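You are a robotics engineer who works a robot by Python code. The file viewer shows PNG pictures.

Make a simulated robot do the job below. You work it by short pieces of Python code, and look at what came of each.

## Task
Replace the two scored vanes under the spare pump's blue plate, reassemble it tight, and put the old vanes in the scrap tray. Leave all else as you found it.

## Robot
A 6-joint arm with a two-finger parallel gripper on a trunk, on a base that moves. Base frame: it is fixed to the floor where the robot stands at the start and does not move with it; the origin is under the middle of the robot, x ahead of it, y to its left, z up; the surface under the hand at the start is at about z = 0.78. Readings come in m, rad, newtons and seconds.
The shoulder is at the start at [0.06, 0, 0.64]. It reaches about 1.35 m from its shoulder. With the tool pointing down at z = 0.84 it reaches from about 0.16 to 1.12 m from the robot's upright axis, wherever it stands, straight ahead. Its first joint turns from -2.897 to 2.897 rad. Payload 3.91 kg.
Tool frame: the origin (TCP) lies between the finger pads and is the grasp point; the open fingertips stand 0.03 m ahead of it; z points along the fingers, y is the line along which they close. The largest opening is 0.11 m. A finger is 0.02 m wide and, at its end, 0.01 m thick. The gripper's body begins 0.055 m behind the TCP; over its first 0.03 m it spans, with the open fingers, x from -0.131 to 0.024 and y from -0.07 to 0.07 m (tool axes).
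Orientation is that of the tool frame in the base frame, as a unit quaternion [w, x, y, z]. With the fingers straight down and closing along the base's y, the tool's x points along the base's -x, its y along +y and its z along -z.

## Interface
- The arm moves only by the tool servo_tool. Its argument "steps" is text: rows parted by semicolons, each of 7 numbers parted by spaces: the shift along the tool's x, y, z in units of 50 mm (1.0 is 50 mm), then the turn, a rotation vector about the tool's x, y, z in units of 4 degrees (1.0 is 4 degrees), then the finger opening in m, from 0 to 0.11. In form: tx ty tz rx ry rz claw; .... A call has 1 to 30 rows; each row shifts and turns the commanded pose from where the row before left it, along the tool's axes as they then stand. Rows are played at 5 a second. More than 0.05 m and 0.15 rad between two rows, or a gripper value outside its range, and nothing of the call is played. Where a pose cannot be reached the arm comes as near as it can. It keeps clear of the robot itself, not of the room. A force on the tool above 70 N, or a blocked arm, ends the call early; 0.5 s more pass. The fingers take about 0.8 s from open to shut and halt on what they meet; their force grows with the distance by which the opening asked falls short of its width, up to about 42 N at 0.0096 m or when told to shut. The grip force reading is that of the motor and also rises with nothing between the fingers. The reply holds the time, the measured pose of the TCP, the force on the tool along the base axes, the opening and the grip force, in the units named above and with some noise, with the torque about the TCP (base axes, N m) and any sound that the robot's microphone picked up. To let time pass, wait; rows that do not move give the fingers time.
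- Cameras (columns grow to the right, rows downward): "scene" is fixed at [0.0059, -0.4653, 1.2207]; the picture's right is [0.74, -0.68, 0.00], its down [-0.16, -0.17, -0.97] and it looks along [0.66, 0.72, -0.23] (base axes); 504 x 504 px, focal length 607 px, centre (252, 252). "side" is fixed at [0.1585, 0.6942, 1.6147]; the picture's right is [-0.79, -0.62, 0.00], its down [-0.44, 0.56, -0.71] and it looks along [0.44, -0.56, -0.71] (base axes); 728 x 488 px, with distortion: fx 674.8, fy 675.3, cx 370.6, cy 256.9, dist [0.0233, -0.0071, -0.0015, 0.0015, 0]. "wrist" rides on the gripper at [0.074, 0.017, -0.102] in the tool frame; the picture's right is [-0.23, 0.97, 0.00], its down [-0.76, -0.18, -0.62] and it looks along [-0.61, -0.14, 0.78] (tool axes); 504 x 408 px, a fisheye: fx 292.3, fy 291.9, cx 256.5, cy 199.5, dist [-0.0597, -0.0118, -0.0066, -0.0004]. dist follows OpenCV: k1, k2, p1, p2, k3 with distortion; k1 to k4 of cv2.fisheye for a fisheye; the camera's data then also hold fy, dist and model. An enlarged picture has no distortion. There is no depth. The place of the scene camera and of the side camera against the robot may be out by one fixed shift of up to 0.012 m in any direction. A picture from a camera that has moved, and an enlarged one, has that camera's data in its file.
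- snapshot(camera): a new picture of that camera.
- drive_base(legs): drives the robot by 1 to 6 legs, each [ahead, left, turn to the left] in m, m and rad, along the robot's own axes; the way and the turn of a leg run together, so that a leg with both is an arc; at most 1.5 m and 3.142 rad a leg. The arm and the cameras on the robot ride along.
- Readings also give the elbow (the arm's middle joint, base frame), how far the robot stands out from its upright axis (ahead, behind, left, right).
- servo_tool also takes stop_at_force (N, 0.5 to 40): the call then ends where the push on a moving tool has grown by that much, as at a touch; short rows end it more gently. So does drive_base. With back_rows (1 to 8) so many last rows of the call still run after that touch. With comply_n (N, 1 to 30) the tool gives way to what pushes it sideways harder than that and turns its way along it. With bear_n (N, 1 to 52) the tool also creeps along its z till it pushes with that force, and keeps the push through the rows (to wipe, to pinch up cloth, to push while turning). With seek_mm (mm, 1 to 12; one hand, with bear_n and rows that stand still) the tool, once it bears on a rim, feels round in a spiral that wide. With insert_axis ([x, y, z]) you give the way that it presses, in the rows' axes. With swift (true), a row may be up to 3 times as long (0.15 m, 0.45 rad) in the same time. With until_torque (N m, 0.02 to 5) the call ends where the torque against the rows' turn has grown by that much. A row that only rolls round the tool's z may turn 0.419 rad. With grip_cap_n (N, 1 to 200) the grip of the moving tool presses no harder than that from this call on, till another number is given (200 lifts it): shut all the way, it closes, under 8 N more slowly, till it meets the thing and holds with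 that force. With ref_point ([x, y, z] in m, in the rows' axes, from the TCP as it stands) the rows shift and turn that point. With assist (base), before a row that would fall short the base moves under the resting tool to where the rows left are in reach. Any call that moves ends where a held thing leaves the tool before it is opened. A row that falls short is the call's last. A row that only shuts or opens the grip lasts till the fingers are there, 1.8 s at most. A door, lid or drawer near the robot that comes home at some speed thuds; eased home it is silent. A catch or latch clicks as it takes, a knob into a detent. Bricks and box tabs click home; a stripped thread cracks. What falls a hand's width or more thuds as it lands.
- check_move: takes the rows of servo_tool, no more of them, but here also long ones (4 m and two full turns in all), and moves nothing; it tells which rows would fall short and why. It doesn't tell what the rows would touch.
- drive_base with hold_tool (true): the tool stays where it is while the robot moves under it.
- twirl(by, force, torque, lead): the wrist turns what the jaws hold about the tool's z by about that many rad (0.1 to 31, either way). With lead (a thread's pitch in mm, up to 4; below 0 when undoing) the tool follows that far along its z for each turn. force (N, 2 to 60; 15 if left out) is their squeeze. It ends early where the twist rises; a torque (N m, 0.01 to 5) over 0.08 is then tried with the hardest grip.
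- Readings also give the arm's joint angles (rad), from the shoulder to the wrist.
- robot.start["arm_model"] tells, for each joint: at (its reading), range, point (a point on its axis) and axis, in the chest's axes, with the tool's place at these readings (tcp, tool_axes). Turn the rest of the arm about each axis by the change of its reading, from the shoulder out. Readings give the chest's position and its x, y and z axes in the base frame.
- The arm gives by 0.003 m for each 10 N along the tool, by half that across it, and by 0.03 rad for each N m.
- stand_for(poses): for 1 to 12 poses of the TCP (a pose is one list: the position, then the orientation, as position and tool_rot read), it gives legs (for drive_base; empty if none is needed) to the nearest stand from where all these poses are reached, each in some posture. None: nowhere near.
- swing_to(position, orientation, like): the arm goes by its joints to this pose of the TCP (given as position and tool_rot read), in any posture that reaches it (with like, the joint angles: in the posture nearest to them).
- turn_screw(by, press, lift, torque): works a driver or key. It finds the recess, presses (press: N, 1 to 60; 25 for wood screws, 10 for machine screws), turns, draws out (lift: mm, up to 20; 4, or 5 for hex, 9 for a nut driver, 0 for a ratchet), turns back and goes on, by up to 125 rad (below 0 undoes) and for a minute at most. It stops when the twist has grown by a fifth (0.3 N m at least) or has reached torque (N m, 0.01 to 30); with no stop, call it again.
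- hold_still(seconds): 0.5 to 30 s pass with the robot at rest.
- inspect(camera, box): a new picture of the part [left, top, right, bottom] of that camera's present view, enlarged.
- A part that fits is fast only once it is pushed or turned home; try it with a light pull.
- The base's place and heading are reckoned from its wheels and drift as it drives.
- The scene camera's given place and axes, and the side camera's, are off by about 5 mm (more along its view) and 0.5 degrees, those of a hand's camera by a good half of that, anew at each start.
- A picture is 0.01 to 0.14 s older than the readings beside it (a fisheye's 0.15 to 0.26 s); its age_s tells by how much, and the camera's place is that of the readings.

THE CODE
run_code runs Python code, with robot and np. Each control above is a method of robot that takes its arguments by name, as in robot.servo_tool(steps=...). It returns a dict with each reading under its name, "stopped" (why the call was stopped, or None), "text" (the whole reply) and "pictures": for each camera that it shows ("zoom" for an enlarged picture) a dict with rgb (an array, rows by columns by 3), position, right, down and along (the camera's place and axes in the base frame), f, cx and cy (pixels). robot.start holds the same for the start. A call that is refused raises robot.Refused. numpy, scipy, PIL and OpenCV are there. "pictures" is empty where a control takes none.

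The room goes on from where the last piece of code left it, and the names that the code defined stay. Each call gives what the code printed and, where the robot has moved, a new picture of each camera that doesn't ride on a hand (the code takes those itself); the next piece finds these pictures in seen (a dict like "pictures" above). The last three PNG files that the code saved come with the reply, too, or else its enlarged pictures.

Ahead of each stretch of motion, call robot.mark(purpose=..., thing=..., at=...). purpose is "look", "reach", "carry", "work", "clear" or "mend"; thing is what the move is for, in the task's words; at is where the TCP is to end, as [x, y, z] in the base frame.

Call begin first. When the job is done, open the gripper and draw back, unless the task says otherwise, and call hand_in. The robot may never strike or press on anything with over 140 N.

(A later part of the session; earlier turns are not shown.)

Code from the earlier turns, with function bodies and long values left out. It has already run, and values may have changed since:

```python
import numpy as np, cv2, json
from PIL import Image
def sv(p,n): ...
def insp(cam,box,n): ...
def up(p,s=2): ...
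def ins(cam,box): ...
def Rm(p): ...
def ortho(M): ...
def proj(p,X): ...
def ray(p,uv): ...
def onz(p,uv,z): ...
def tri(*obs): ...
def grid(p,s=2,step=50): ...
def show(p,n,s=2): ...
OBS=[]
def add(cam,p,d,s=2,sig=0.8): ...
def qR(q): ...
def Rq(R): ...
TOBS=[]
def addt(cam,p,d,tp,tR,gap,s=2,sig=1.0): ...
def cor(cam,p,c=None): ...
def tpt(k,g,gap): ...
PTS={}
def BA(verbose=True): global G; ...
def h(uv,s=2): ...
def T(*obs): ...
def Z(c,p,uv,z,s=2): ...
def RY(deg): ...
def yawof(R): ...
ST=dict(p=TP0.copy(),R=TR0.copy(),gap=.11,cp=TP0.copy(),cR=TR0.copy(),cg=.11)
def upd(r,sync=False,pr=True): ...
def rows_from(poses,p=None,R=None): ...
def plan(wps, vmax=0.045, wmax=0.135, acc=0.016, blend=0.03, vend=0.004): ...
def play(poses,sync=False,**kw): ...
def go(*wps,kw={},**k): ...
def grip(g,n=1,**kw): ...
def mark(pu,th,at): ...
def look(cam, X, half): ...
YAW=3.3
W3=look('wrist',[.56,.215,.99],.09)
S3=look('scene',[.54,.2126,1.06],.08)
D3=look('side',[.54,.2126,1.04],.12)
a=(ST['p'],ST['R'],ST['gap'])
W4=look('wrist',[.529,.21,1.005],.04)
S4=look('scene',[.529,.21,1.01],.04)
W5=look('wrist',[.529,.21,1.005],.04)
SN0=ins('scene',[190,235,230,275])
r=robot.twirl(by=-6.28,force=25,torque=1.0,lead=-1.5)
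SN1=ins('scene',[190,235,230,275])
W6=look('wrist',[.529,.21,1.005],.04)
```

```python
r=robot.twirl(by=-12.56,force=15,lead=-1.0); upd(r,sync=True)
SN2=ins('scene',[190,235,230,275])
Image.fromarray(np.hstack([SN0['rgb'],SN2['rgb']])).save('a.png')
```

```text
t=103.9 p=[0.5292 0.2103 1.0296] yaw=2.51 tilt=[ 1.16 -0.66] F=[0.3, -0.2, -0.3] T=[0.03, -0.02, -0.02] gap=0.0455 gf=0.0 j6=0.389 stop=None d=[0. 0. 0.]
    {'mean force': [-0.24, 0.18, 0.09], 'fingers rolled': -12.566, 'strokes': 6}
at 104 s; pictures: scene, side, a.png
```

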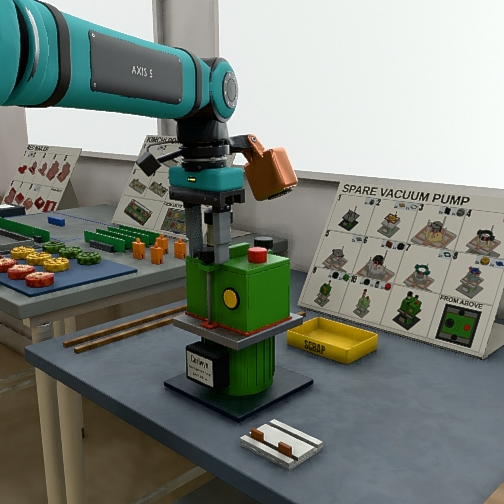

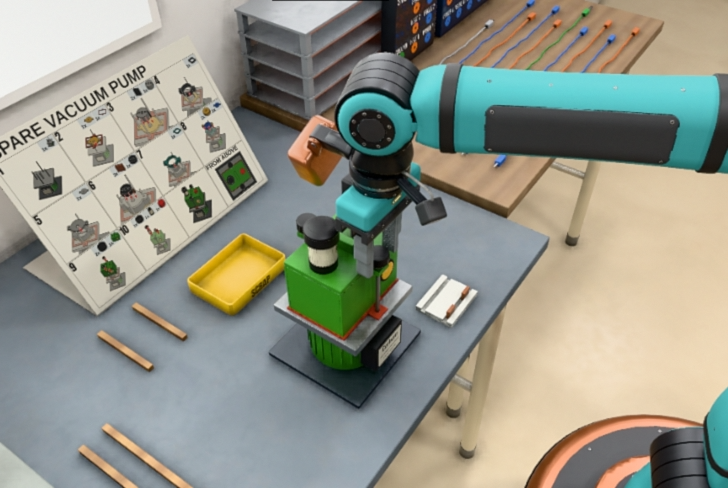

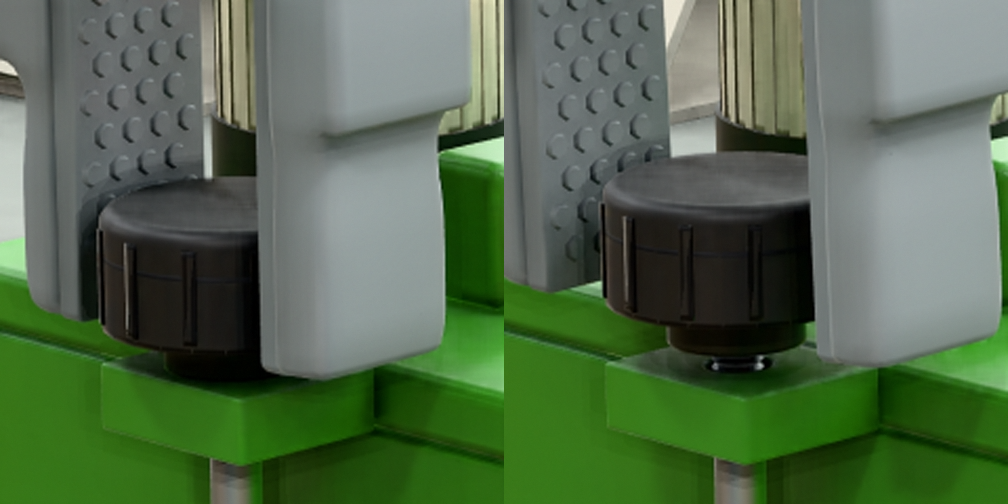

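```python
r=play([(np.array([.5290,.2096,1.0312]),RY(YAW),.036)])
r=robot.twirl(by=-31,force=15,lead=-1.0); upd(r,sync=True); print(r['text'])
SN3=ins('scene',[190,230,230,270])
Image.fromarray(np.hstack([SN0['rgb'],SN3['rgb']])).save('a.png')
W7=look('wrist',[.529,.21,1.01],.04); show(W7,'b.png')
```

```text
t=104.7 p=[0.5279 0.2087 1.032 ] yaw=2.98 tilt=[ 0.35 -0.11] F=[-0.1, -0.3, 0.6] T=[0.02, 0.0, -0.04] gap=0.0363 gf=0.0 j6=0.372 stop=None d=[-1.1 -0.9  0.8]
    {"joints allow a turn about the tool's z of": [2.618, -3.316]}
t=140.8 p=[0.5286 0.2104 1.039 ] yaw=173.00 tilt=[0.24 0.1 ] F=[-0.3, -0.1, 0.6] T=[0.01, -0.01, -0.01] gap=0.0293 gf=12.2 j6=-2.595 stop=it has come off its thread and is still held d=[0. 0. 0.]
    {'fingers rolled': -9.25, 'strokes': 4}
time: 140.8
position: [0.5286, 0.2104, 1.039]
tool_rot: [-0.001, 0.998, -0.061, 0.002]
force: [-0.3, -0.1, 0.6]
torque: [0.01, -0.01, -0.01]
finger_gap: 0.0293
finger_force: 12.2
joint angles: [-0.424, -0.143, 0.0, 1.777, -0.002, 1.503, -2.595]
elbow: [0.026, -0.0148, 1.2326]
robot x, y, heading: [-0.0015, 0.0014, 0.002]
stands out: [0.626, 0.305, 0.305, 0.305]
chest position: [0.0615, 0.0008, 0.6408]
chest axes: [[1.0, 0.0, -0.0022], [0.0, 1.0, -0.0006], [0.0022, 0.0006, 1.0]]
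fingers rolled: -9.25
strokes: 4
stopped: it has come off its thread and is still held
at 141 s; pictures: scene, side, a.png, b.png
```

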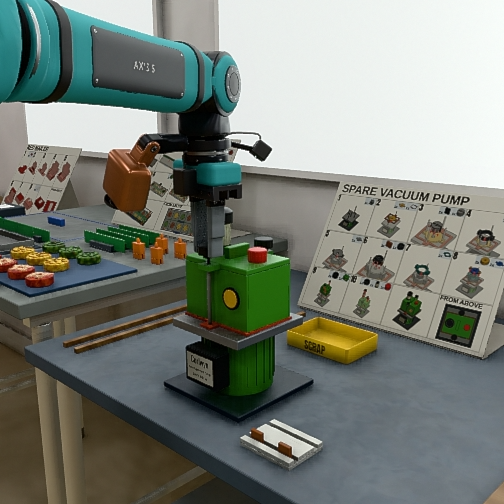

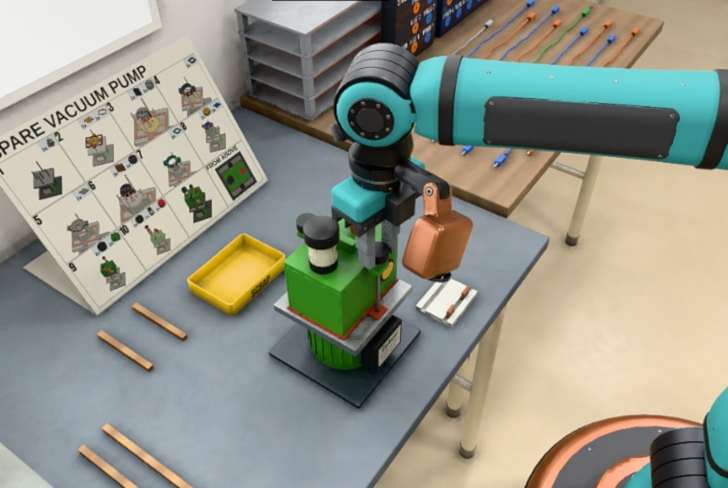

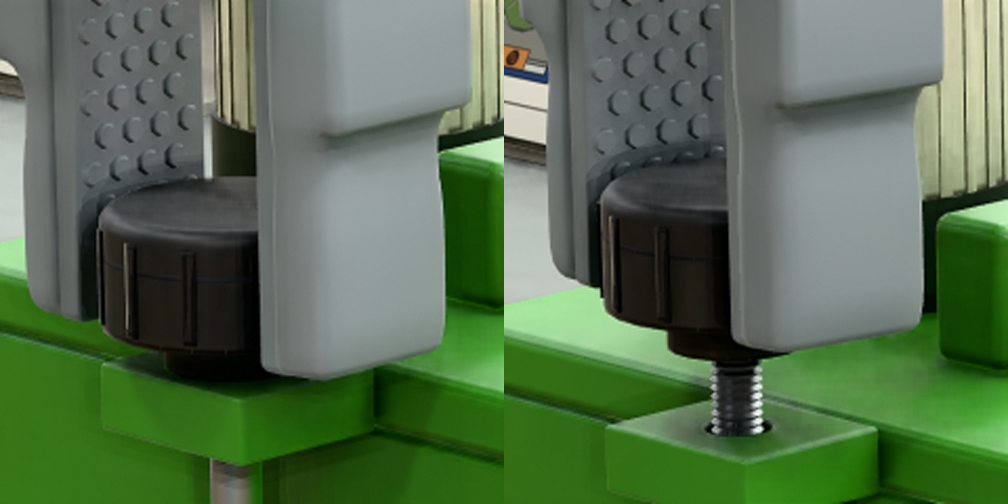

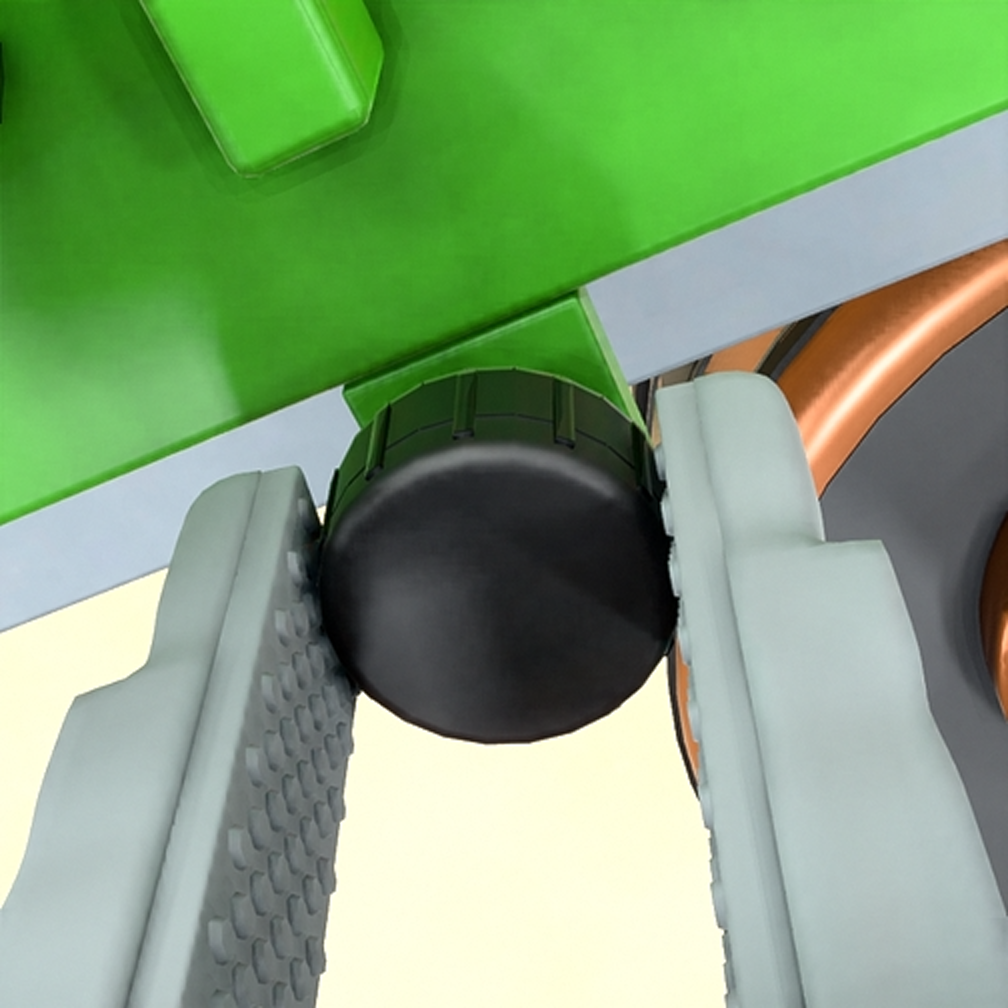

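```python
ST['cg']=0.0
N1=np.array([.48,.40])
mark('carry','front black nut of the pump cover',[*N1,.816])
p=ST['p']
r=go(([p[0],p[1],1.072],173),([.49,.30,1.06],140),([*N1,.92],93),([*N1,.826],93),blend=.035,kw=dict(grip_cap_n=25))
def touch(dz,f=3,step=.002,**kw):
    n=int(np.ceil(abs(dz)/step)); p=ST['cp'].copy()
    return play([(p+np.array([0,0,dz*(i+1)/n]),ST['cR'],ST['cg']) for i in range(n)],stop_at_force=f,**kw)
r=touch(-.016)
A=look('side',[*N1,.80],.06); show(A,'a.png')
B=look('scene',[*N1,.80],.04); show(B,'b.png')
```

```text
t=144.6 p=[0.4795 0.3999 0.8255] yaw=92.92 tilt=[ 0.01 -0.32] F=[0.3, 0.4, -0.2] T=[-0.01, -0.01, 0.02] gap=0.029 gf=24.1 j6=-0.855 stop=None d=[-0.5 -0.1 -0.5]
    {"joints allow a turn about the tool's z of": [3.84, -2.094]}
t=146.6 p=[0.4805 0.3995 0.8144] yaw=92.92 tilt=[ 0.01 -0.32] F=[-0.7, 0.0, 1.1] T=[-0.01, 0.03, -0.01] gap=0.029 gf=24.0 j6=-0.855 stop=stopped in row 7: the force on the tool changed by as much as was asked; the commanded pose now lies on the row's line, as far along as the tool got d=[0. 0. 0.]
    {"joints allow a turn about the tool's z of": [3.84, -2.094], 'stopped in row 7': "the force on the tool changed by as much as was asked; the commanded pose now lies on the row's line, as far along as the tool got"}
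at 147 s; pictures: scene, side, a.png, b.png
```

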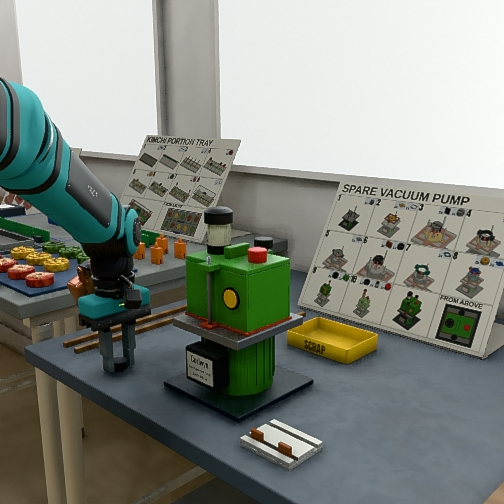

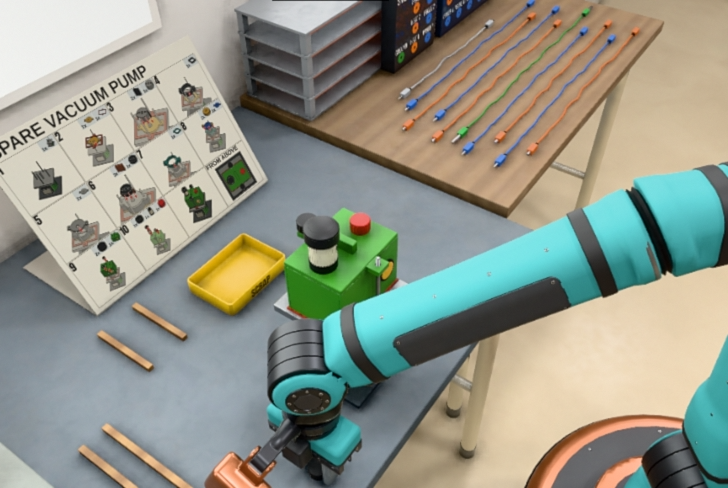

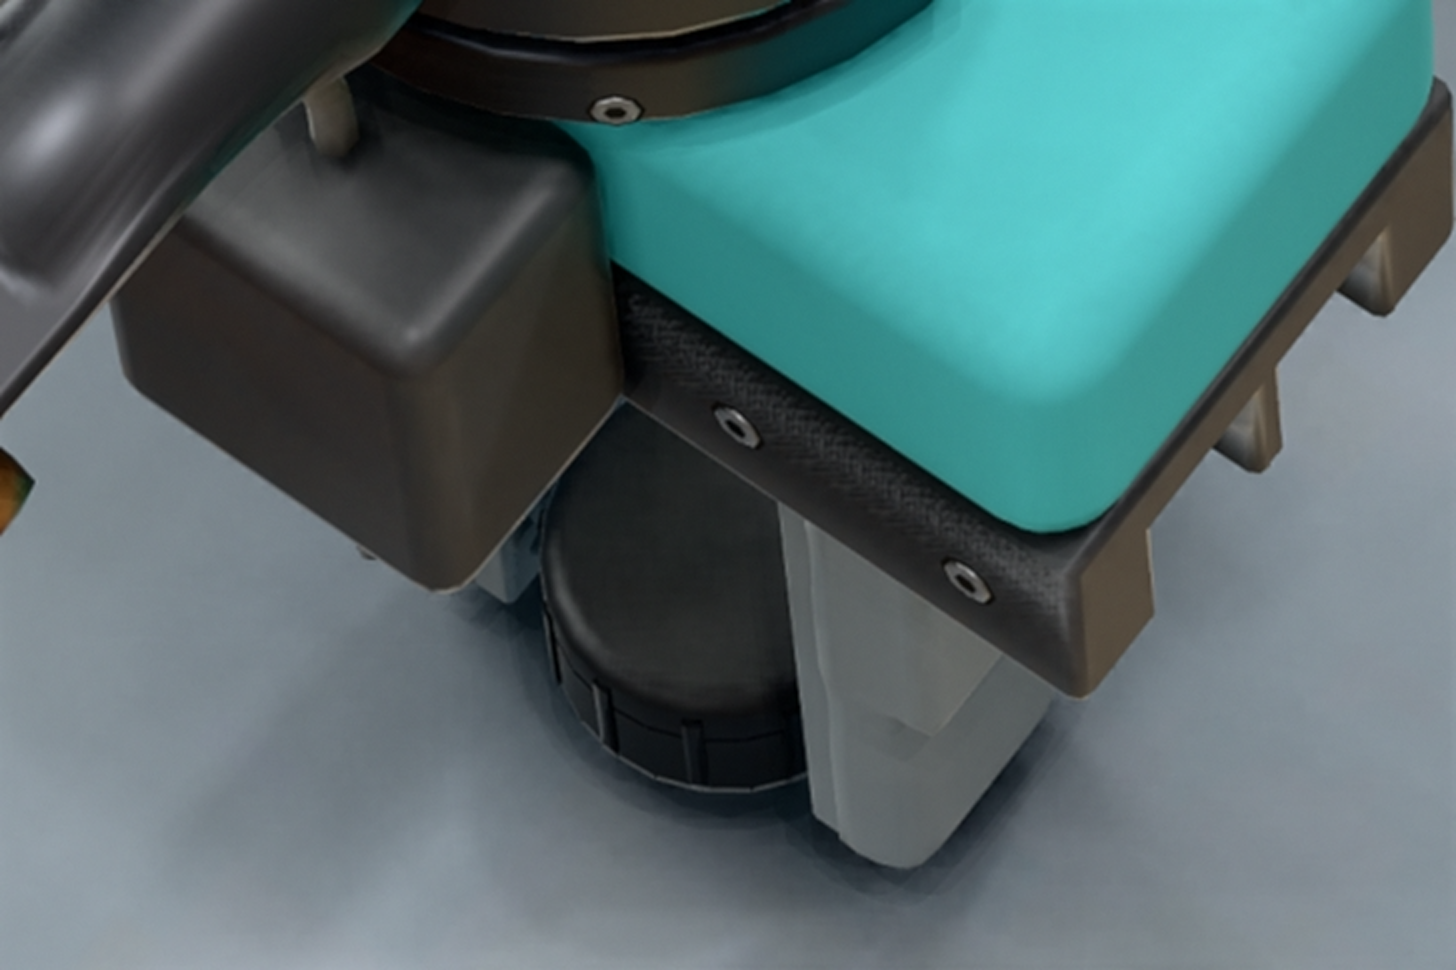

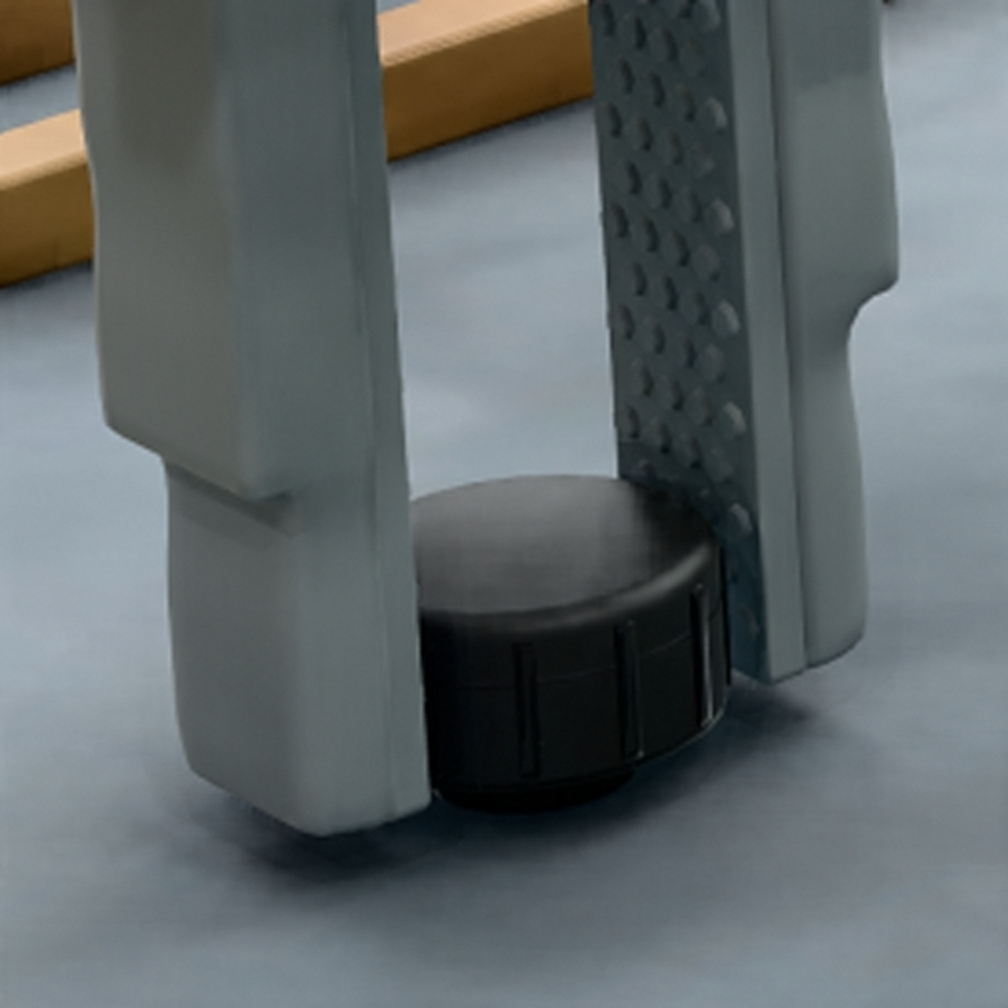

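```python
PL={'n1':(ST['p'].copy(),93)}
mark('clear','front black nut of the pump cover',[*N1,.86])
r=grip(.044)
mark('reach','back black nut of the pump cover',[.6452,.2166,1.0285])
r=go(([*N1,.90],93),([.56,.39,1.09],55),([.645,.28,1.10],12),([.6452,.2166,1.085],YAW),([.6452,.2166,1.052],YAW),blend=.05)
W8=look('wrist',[.645,.2166,1.005],.05); show(W8,'a.png')
```

```text
t=146.9 p=[0.4803 0.3998 0.8135] yaw=92.92 tilt=[-0.07 -0.41] F=[0.0, -0.1, -0.1] T=[-0.01, 0.01, 0.02] gap=0.044 gf=0.0 j6=-0.855 stop=None d=[-0.2  0.3 -0.9]
    {'mean force': [-0.41, 0.19, 0.61], "joints allow a turn about the tool's z of": [3.84, -2.094]}
t=151.0 p=[0.6445 0.2156 1.0527] yaw=3.32 tilt=[0. 0.] F=[-0.2, -1.1, 0.3] T=[-0.02, -0.01, -0.01] gap=0.044 gf=0.2 j6=0.293 stop=None d=[-0.7 -1.   0.7]
    {"joints allow a turn about the tool's z of": [2.618, -3.142]}
at 151 s; pictures: scene, side, a.png
```

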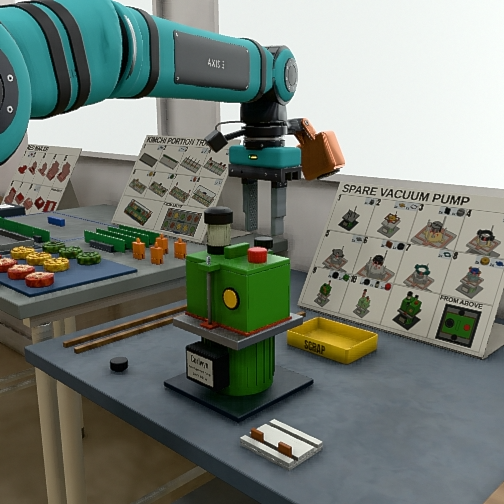

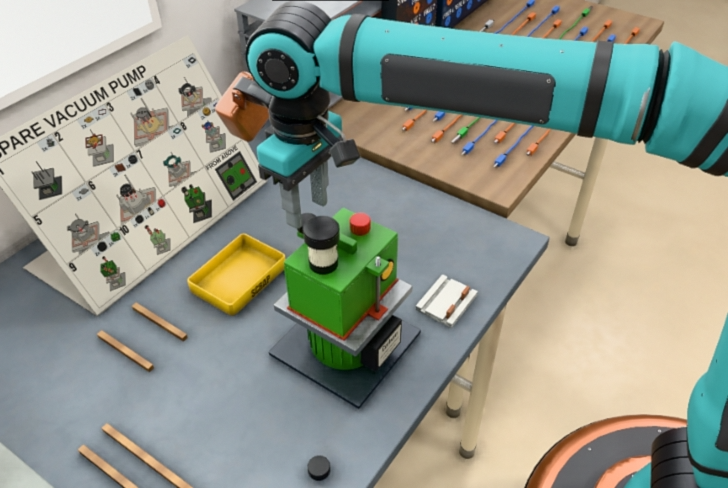

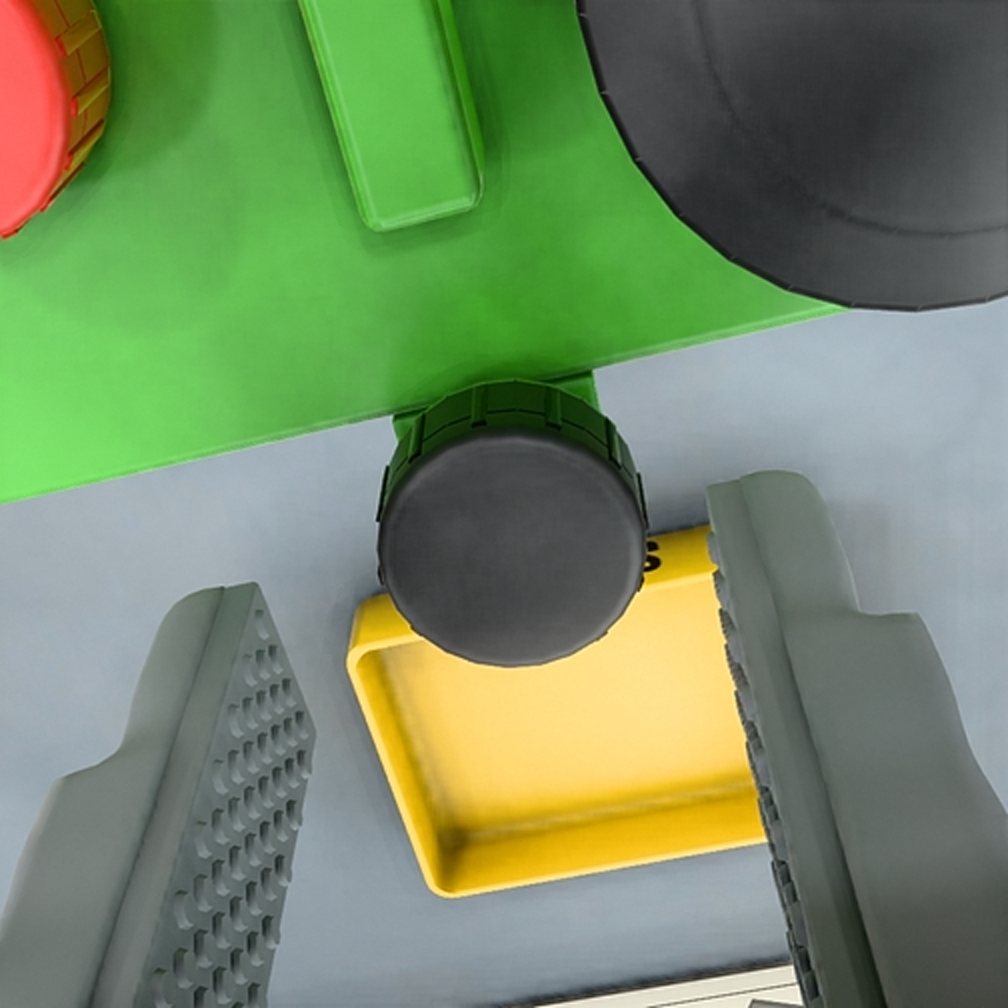

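```python
def circ(cam,p,uvs,z,s=2):
    P=np.array([Z(cam,p,uv,z,s)[:2] for uv in uvs]); A=np.c_[2*P,np.ones(len(P))]; x=np.linalg.lstsq(A,(P**2).sum(1),rcond=None)[0]
    rad=np.sqrt(x[2]+x[0]**2+x[1]**2); return x[:2],round(rad,4),((np.linalg.norm(P-x[:2],axis=1)-rad)*1000).round(2)
c8=circ('wrist',W8,[(379,555),(645,545),(515,667),(512,433),(415,635),(608,632)],1.0105); print(c8)
print('front, same way',circ('wrist',W5,[(326,570),(672,570),(503,708),(500,428)],1.0105),circ('wrist',W4,[(346,570),(696,570),(524,712),(522,428)],1.0105))
NB=c8[0]
ST['cp']=ST['p'].copy(); ST['cR']=ST['R'].copy()
r=go(([*NB,1.0290],YAW,.040))
r=grip(0.0,grip_cap_n=200)
```

```text
(array([0.6433, 0.2178]), np.float64(0.0144), array([-0.06,  0.14, -0.28, -0.09,  0.26,  0.02]))
front, same way (array([0.5302, 0.2092]), np.float64(0.0145), array([ 0.18,  0.18, -0.17, -0.19])) (array([0.5309, 0.211 ]), np.float64(0.0147), array([ 0.19,  0.2 , -0.18, -0.21]))
t=152.0 p=[0.6426 0.2185 1.0291] yaw=3.32 tilt=[ 0.   -0.11] F=[-0.5, 0.5, -0.8] T=[0.02, 0.0, 0.02] gap=0.0403 gf=0.1 j6=0.298 stop=None d=[-0.7  0.7  0.1]
    {"joints allow a turn about the tool's z of": [2.618, -3.316]}
t=152.5 p=[0.6433 0.2161 1.0278] yaw=3.32 tilt=[-0.23 -0.12] F=[-1.5, -3.7, -0.1] T=[-0.04, -0.03, -0.07] gap=0.0287 gf=42.2 j6=0.298 stop=None d=[ 0.  -1.7 -1.2]
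    {'mean force': [-0.78, -2.17, -0.15], "joints allow a turn about the tool's z of": [2.618, -3.316]}
at 153 s; pictures: scene, side
```

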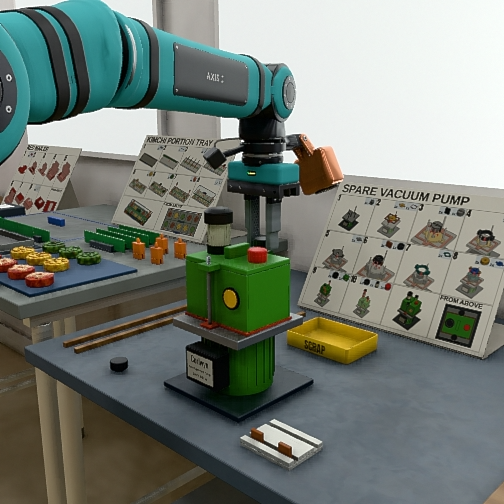

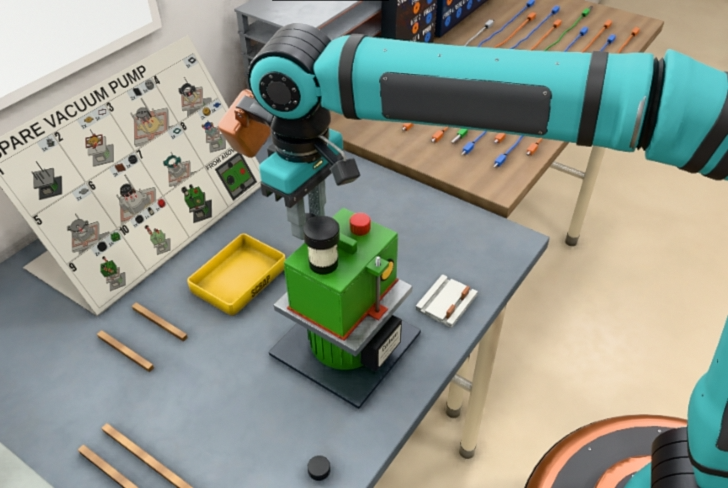

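```python
for i in range(3):
    q=robot.snapshot(camera='wrist'); print(q['pictures']['wrist']['position'],q['pictures']['wrist']['along'],[k for k in q])
mark('work','back black nut of the pump cover',[.6435,.2165,1.039])
r=robot.twirl(by=-31,force=15,torque=1.0,lead=-1.0); upd(r,sync=True)
A=look('scene',[.644,.2166,1.01],.035); show(A,'a.png')
```

```text
[0.5689 0.2302 1.1292] [ 0.6141 -0.1082 -0.7818] ['stopped', 'text', 'taken', 'pictures']
[0.5689 0.2302 1.1292] [ 0.6141 -0.1082 -0.7818] ['stopped', 'text', 'taken', 'pictures']
[0.5689 0.2302 1.1292] [ 0.6141 -0.1082 -0.7818] ['stopped', 'text', 'taken', 'pictures']
t=216.8 p=[0.6445 0.2171 1.0301] yaw=173.46 tilt=[-1.13  0.29] F=[0.6, -0.5, 0.3] T=[-0.02, 0.01, -0.02] gap=0.0456 gf=0.2 j6=-2.676 stop=None d=[0. 0. 0.]
    {'mean force': [-0.26, -0.24, 0.22], 'fingers rolled': -15.533, 'strokes': 6}
at 217 s; pictures: scene, side, a.png
```

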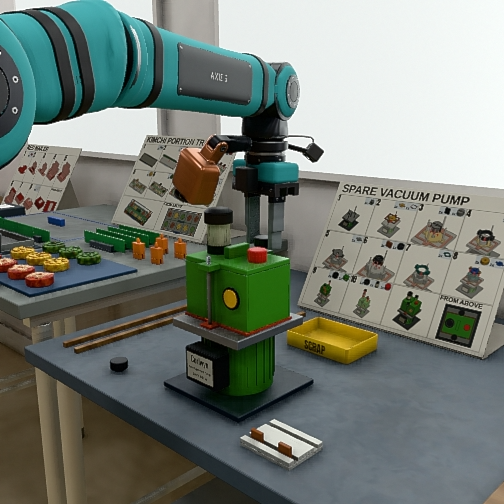

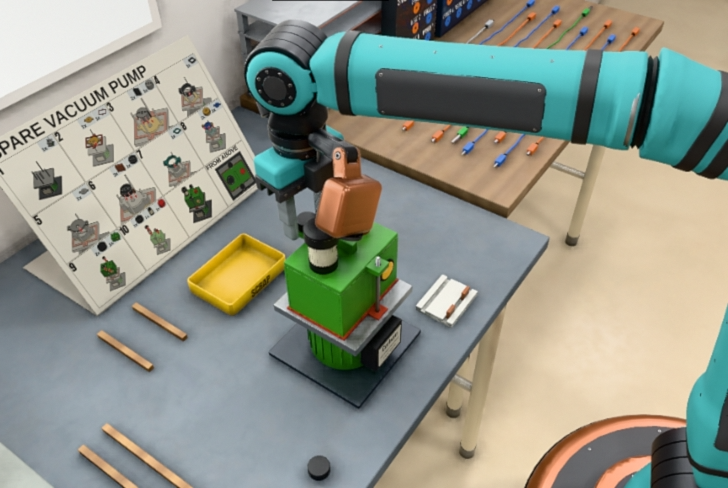

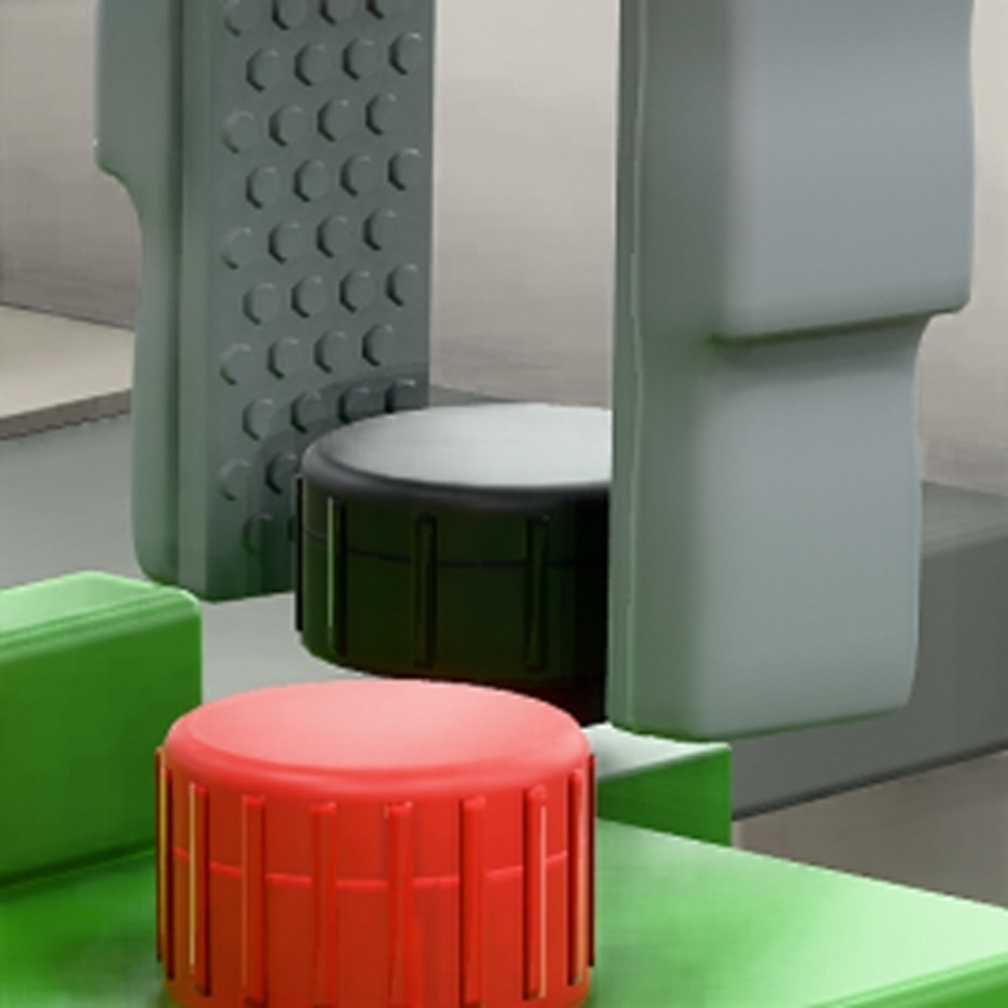

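```python
r=play([(np.array([.6440,.2166,1.0308]),RY(170),.037)])
r=robot.twirl(by=-20,force=15,lead=-1.0); upd(r,sync=True)
A=look('scene',[.644,.2166,1.02],.035); show(A,'a.png')
```

```text
t=217.7 p=[0.6447 0.2157 1.0322] yaw=170.13 tilt=[ 0. -0.] F=[0.8, 0.4, 0.2] T=[0.02, 0.0, 0.02] gap=0.0375 gf=0.1 j6=-2.613 stop=None d=[ 0.7 -0.9  1.4]
    {"joints allow a turn about the tool's z of": [5.585, -0.349]}
t=275.1 p=[0.6452 0.2173 1.0385] yaw=170.13 tilt=[-0.47 -0.07] F=[-0.9, 0.4, 0.2] T=[0.0, 0.04, 0.01] gap=0.0294 gf=12.0 j6=-2.616 stop=it has come off its thread and is still held d=[0. 0. 0.]
    {'fingers rolled': -12.566, 'strokes': 5}
at 275 s; pictures: scene, side, a.png
```

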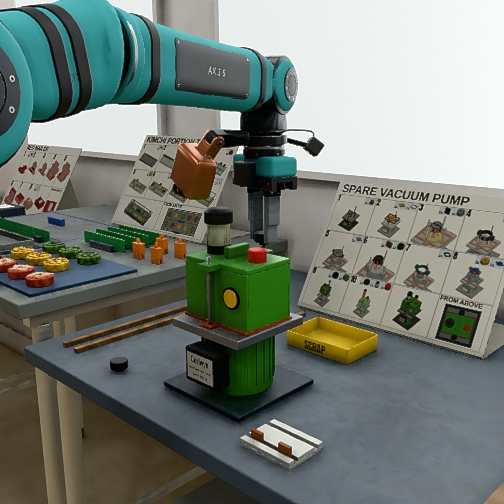

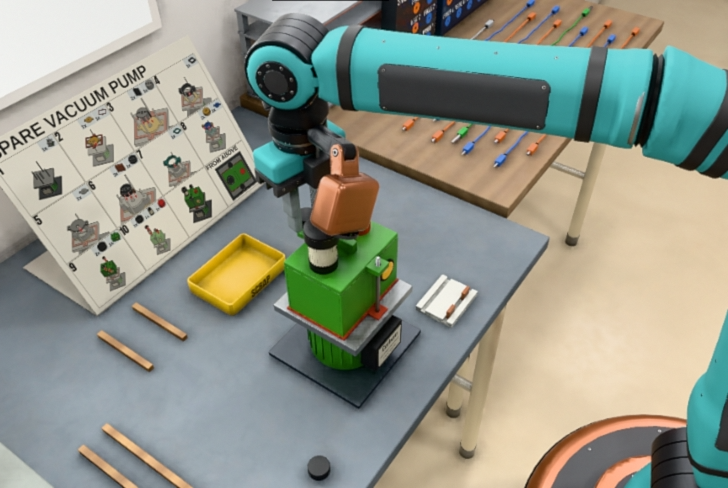

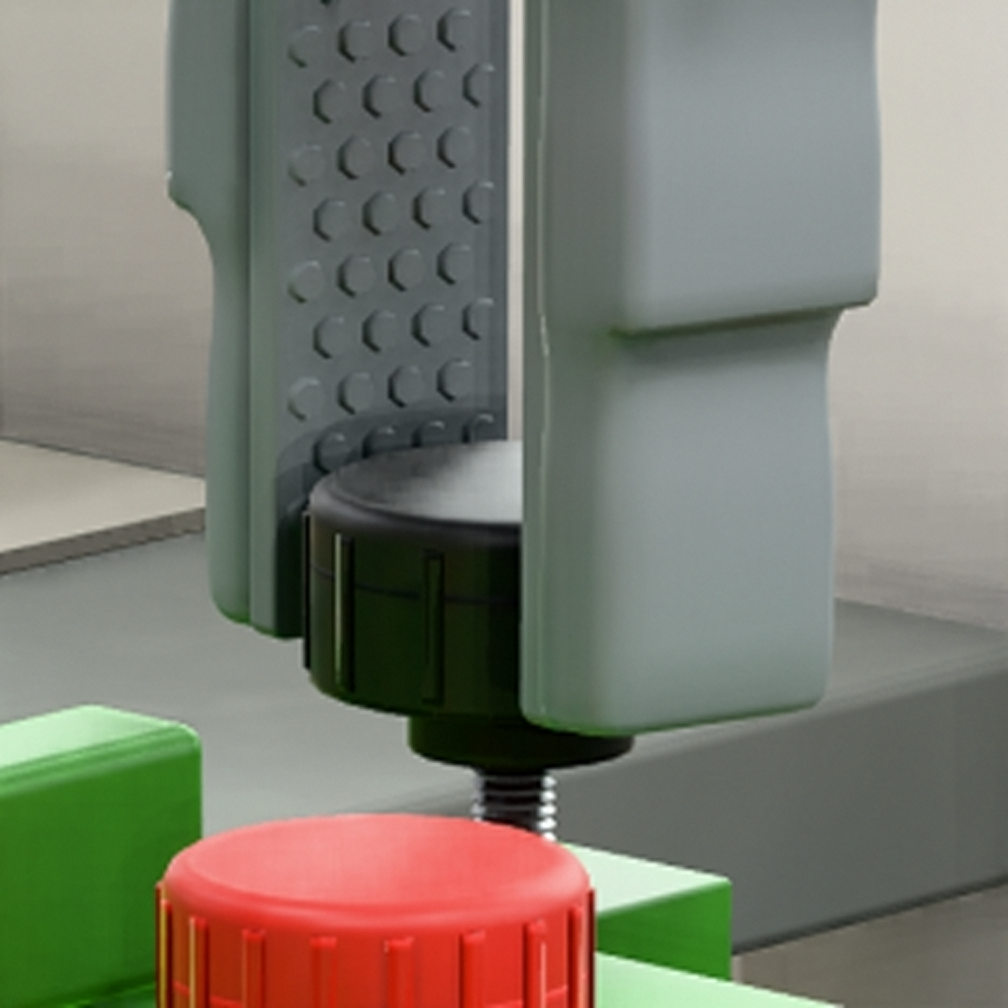

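```python
ST['cg']=0.0
N2=np.array([.66,.41])
mark('carry','back black nut of the pump cover',[*N2,.815])
p=ST['p']
r=go(([p[0],p[1],1.075],170),([.66,.36,1.06],125),([*N2,.93],93),([*N2,.823],93),blend=.035,kw=dict(grip_cap_n=25))
r=touch(-.014)
PL['n2']=(ST['p'].copy(),93)
assert r['stopped']
mark('clear','back black nut of the pump cover',[*N2,.86])
r=grip(.044)
HC=np.array([.5867,.2132])
mark('reach','green cover handle',[*HC,1.026])
r=go(([*N2,.92],93),([.66,.36,1.09],55,.04),([.62,.235,1.13],10,.032),([*HC,1.115],YAW,.028),([*HC,1.10],YAW,.028),blend=.04)
W9=look('wrist',[*HC,1.0],.08); show(W9,'a.png')
A=look('side',[*HC,1.03],.09); show(A,'b.png')
```

```text
t=279.0 p=[0.6585 0.4104 0.8242] yaw=93.32 tilt=[0.16 0.17] F=[-0.3, -0.1, -0.4] T=[0.02, -0.03, 0.02] gap=0.0291 gf=24.3 j6=-1.026 stop=None d=[-1.5  0.4  1.2]
    {"joints allow a turn about the tool's z of": [4.014, -1.92]}
t=280.9 p=[0.6586 0.4111 0.8154] yaw=93.32 tilt=[0.16 0.17] F=[0.0, -0.2, -0.2] T=[0.01, 0.0, 0.01] gap=0.0291 gf=23.7 j6=-1.026 stop=stopped in row 7: the force on the tool changed by as much as was asked; the commanded pose now lies on the row's line, as far along as the tool got d=[0. 0. 0.]
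    {"joints allow a turn about the tool's z of": [4.014, -1.92], 'stopped in row 7': "the force on the tool changed by as much as was asked; the commanded pose now lies on the row's line, as far along as the tool got"}
t=281.4 p=[0.6582 0.4108 0.8145] yaw=93.32 tilt=[0.08 0.08] F=[-0.4, 0.8, 0.0] T=[-0.04, 0.0, 0.03] gap=0.0441 gf=0.0 j6=-1.026 stop=None d=[-0.4 -0.3 -0.9]
    {'mean force': [0.13, 0.1, -0.19], "joints allow a turn about the tool's z of": [4.014, -1.92]}
t=285.7 p=[0.5878 0.2125 1.0997] yaw=3.09 tilt=[-0.23 -0.12] F=[0.0, 0.5, 0.0] T=[0.05, -0.02, 0.0] gap=0.0282 gf=0.0 j6=0.326 stop=None d=[ 1.1 -0.7 -0.3]
    {"joints allow a turn about the tool's z of": [2.618, -3.316]}
at 286 s; pictures: scene, side, a.png, b.png
```

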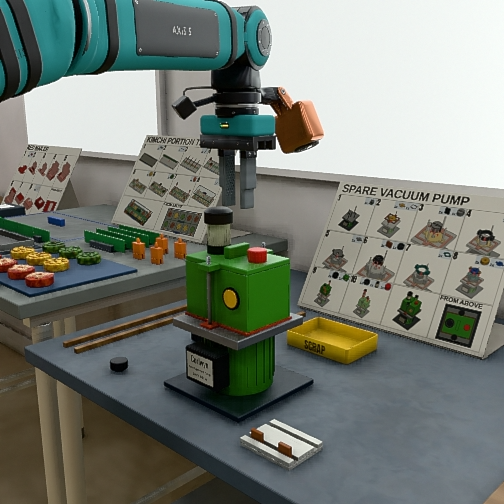

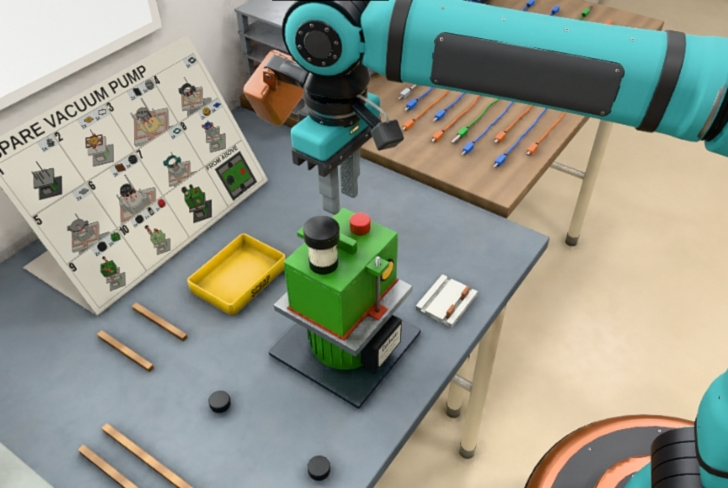

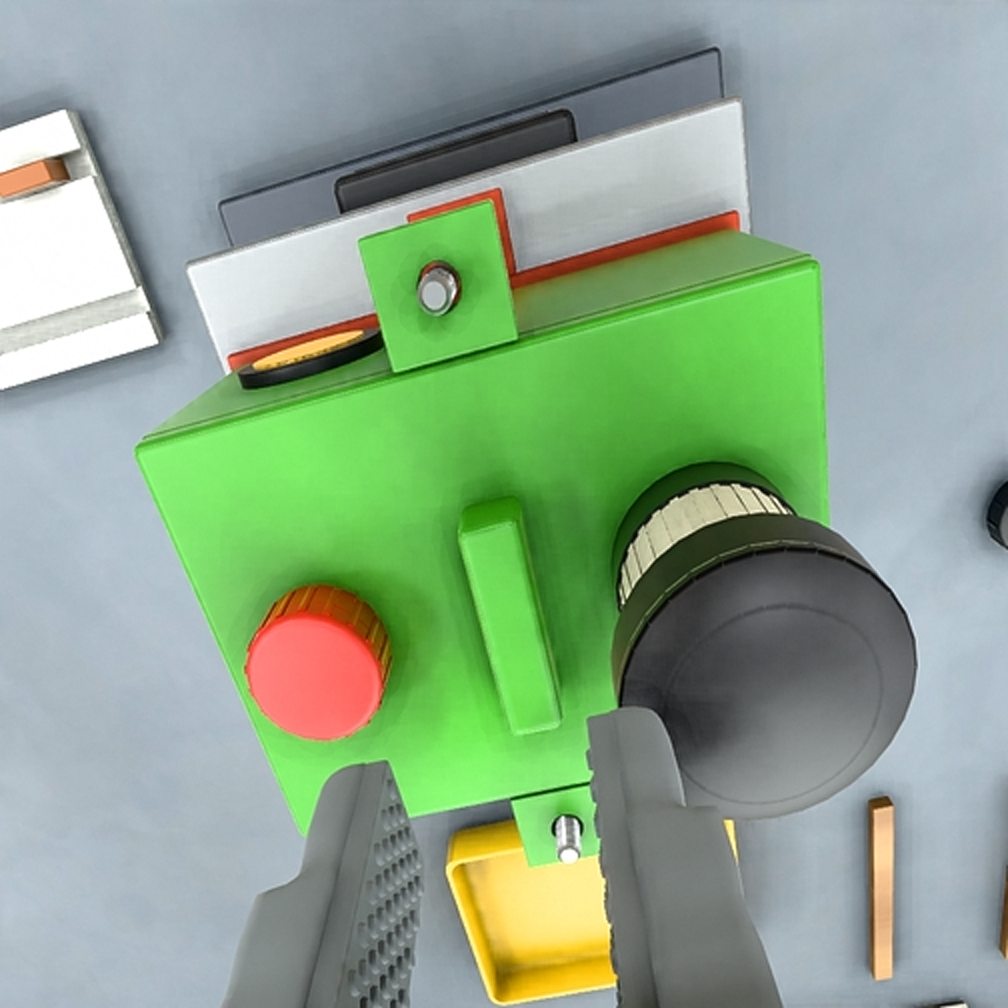

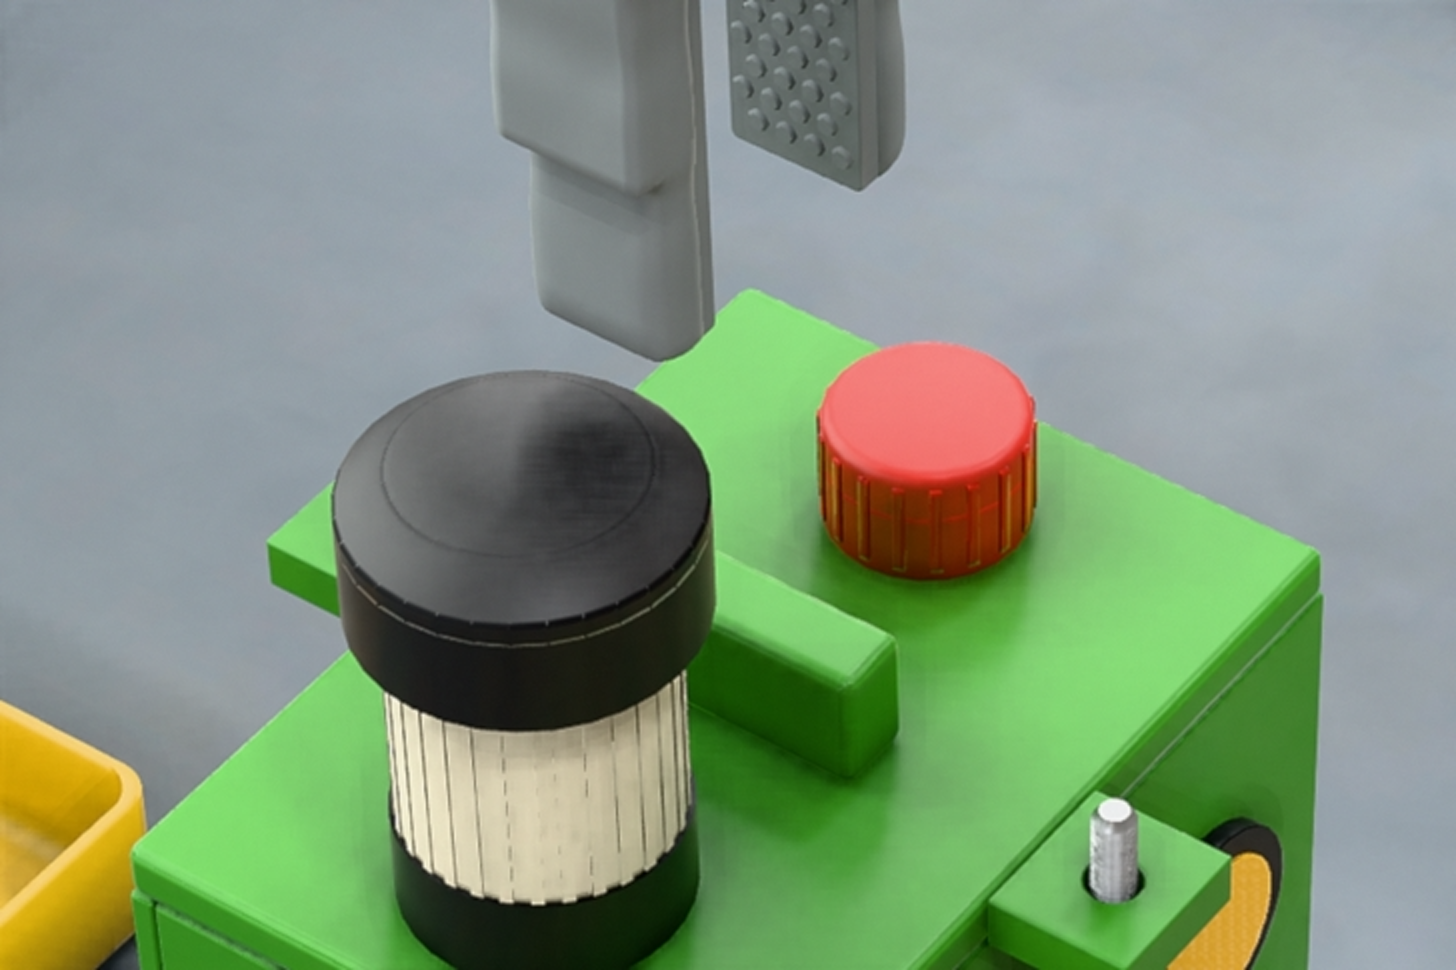

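```python
hc=np.array([Z('wrist',W9,uv,1.0100) for uv in [(458,530),(520,514),(561,728),(514,737)]]); print(hc,hc.mean(0))
print('filter cap',circ('wrist',W9,[(620,700),(917,660),(775,548),(780,818),(660,592),(880,770)],1.057))
print('filter cap side',circ('side',A,[(333,505),(711,487),(525,622),(430,598),(640,592)],1.057))
print('stud F',T(('wrist',W9,(433,295),2),('side',A,(1114,809),2)))
print('studB',Z('wrist',W9,(569,856),1.007))
for n,uv in dict(FL=(820,264),FR=(137,449),BR=(303,836)).items(): print(n,Z('wrist',W9,uv,.9925))
print('tab',[Z('wrist',W9,uv,.9925) for uv in[(359,240),(494,201),(518,340),(393,373)]])
print('flange',[Z('wrist',W9,uv,.896) for uv in[(187,264),(742,100)]])
```

```text
[[0.5654 0.2079 1.01  ]
 [0.5646 0.2198 1.01  ]
 [0.6091 0.2212 1.01  ]
 [0.6095 0.2109 1.01  ]] [0.5872 0.215  1.01  ]
filter cap (array([0.5853, 0.2552]), np.float64(0.0233), array([-0.63, -0.65, -0.48, -0.42,  1.09,  1.01]))
filter cap side (array([0.5858, 0.251 ]), np.float64(0.0223), array([ 0.45, -0.3 ,  0.46, -1.05,  0.4 ]))
stud F (array([0.5284, 0.2112, 1.0074]), [0.3, 0.3])
studB [0.6442 0.2182 1.007 ]
FL [0.5371 0.2778 0.9925]
FR [0.5445 0.1473 0.9925]
BR [0.6368 0.1519 0.9925]
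tab [array([0.5196, 0.1991, 0.9925]), array([0.5184, 0.2232, 0.9925]), array([0.5392, 0.2237, 0.9925]), array([0.5404, 0.1999, 0.9925])]
flange [array([0.5196, 0.1397, 0.896 ]), array([0.512 , 0.2821, 0.896 ])]
at 286 s; pictures: none, as the robot has not moved
```

```python
HC=np.array([.5866,.2136])
r=go(([*HC,1.103],80,.056),([*HC,1.085],93.2,.06),([*HC,1.026],93.2,.058),blend=.01)
r=grip(0.0,grip_cap_n=200)
W10=look('wrist',[*HC,1.0],.085); show(W10,'a.png')
A=look('scene',[*HC,1.0],.085); show(A,'b.png')
```

```text
t=289.7 p=[0.5851 0.2139 1.0274] yaw=93.24 tilt=[-0.07 -0.25] F=[-0.1, 0.5, -0.1] T=[-0.02, 0.01, -0.02] gap=0.0579 gf=0.1 j6=-1.239 stop=None d=[-1.5  0.3  1.4]
    {"joints allow a turn about the tool's z of": [4.189, -1.745]}
t=291.0 p=[0.5856 0.2139 1.0272] yaw=93.24 tilt=[-0.15 -0.33] F=[-1.4, 0.0, -0.3] T=[-0.24, 0.14, -0.01] gap=0.0435 gf=42.8 j6=-1.239 stop=None d=[-1.   0.3  1.2]
    {'mean force': [-0.08, 0.28, 0.17], "joints allow a turn about the tool's z of": [4.189, -1.745]}
at 291 s; pictures: scene, side, a.png, b.png
```

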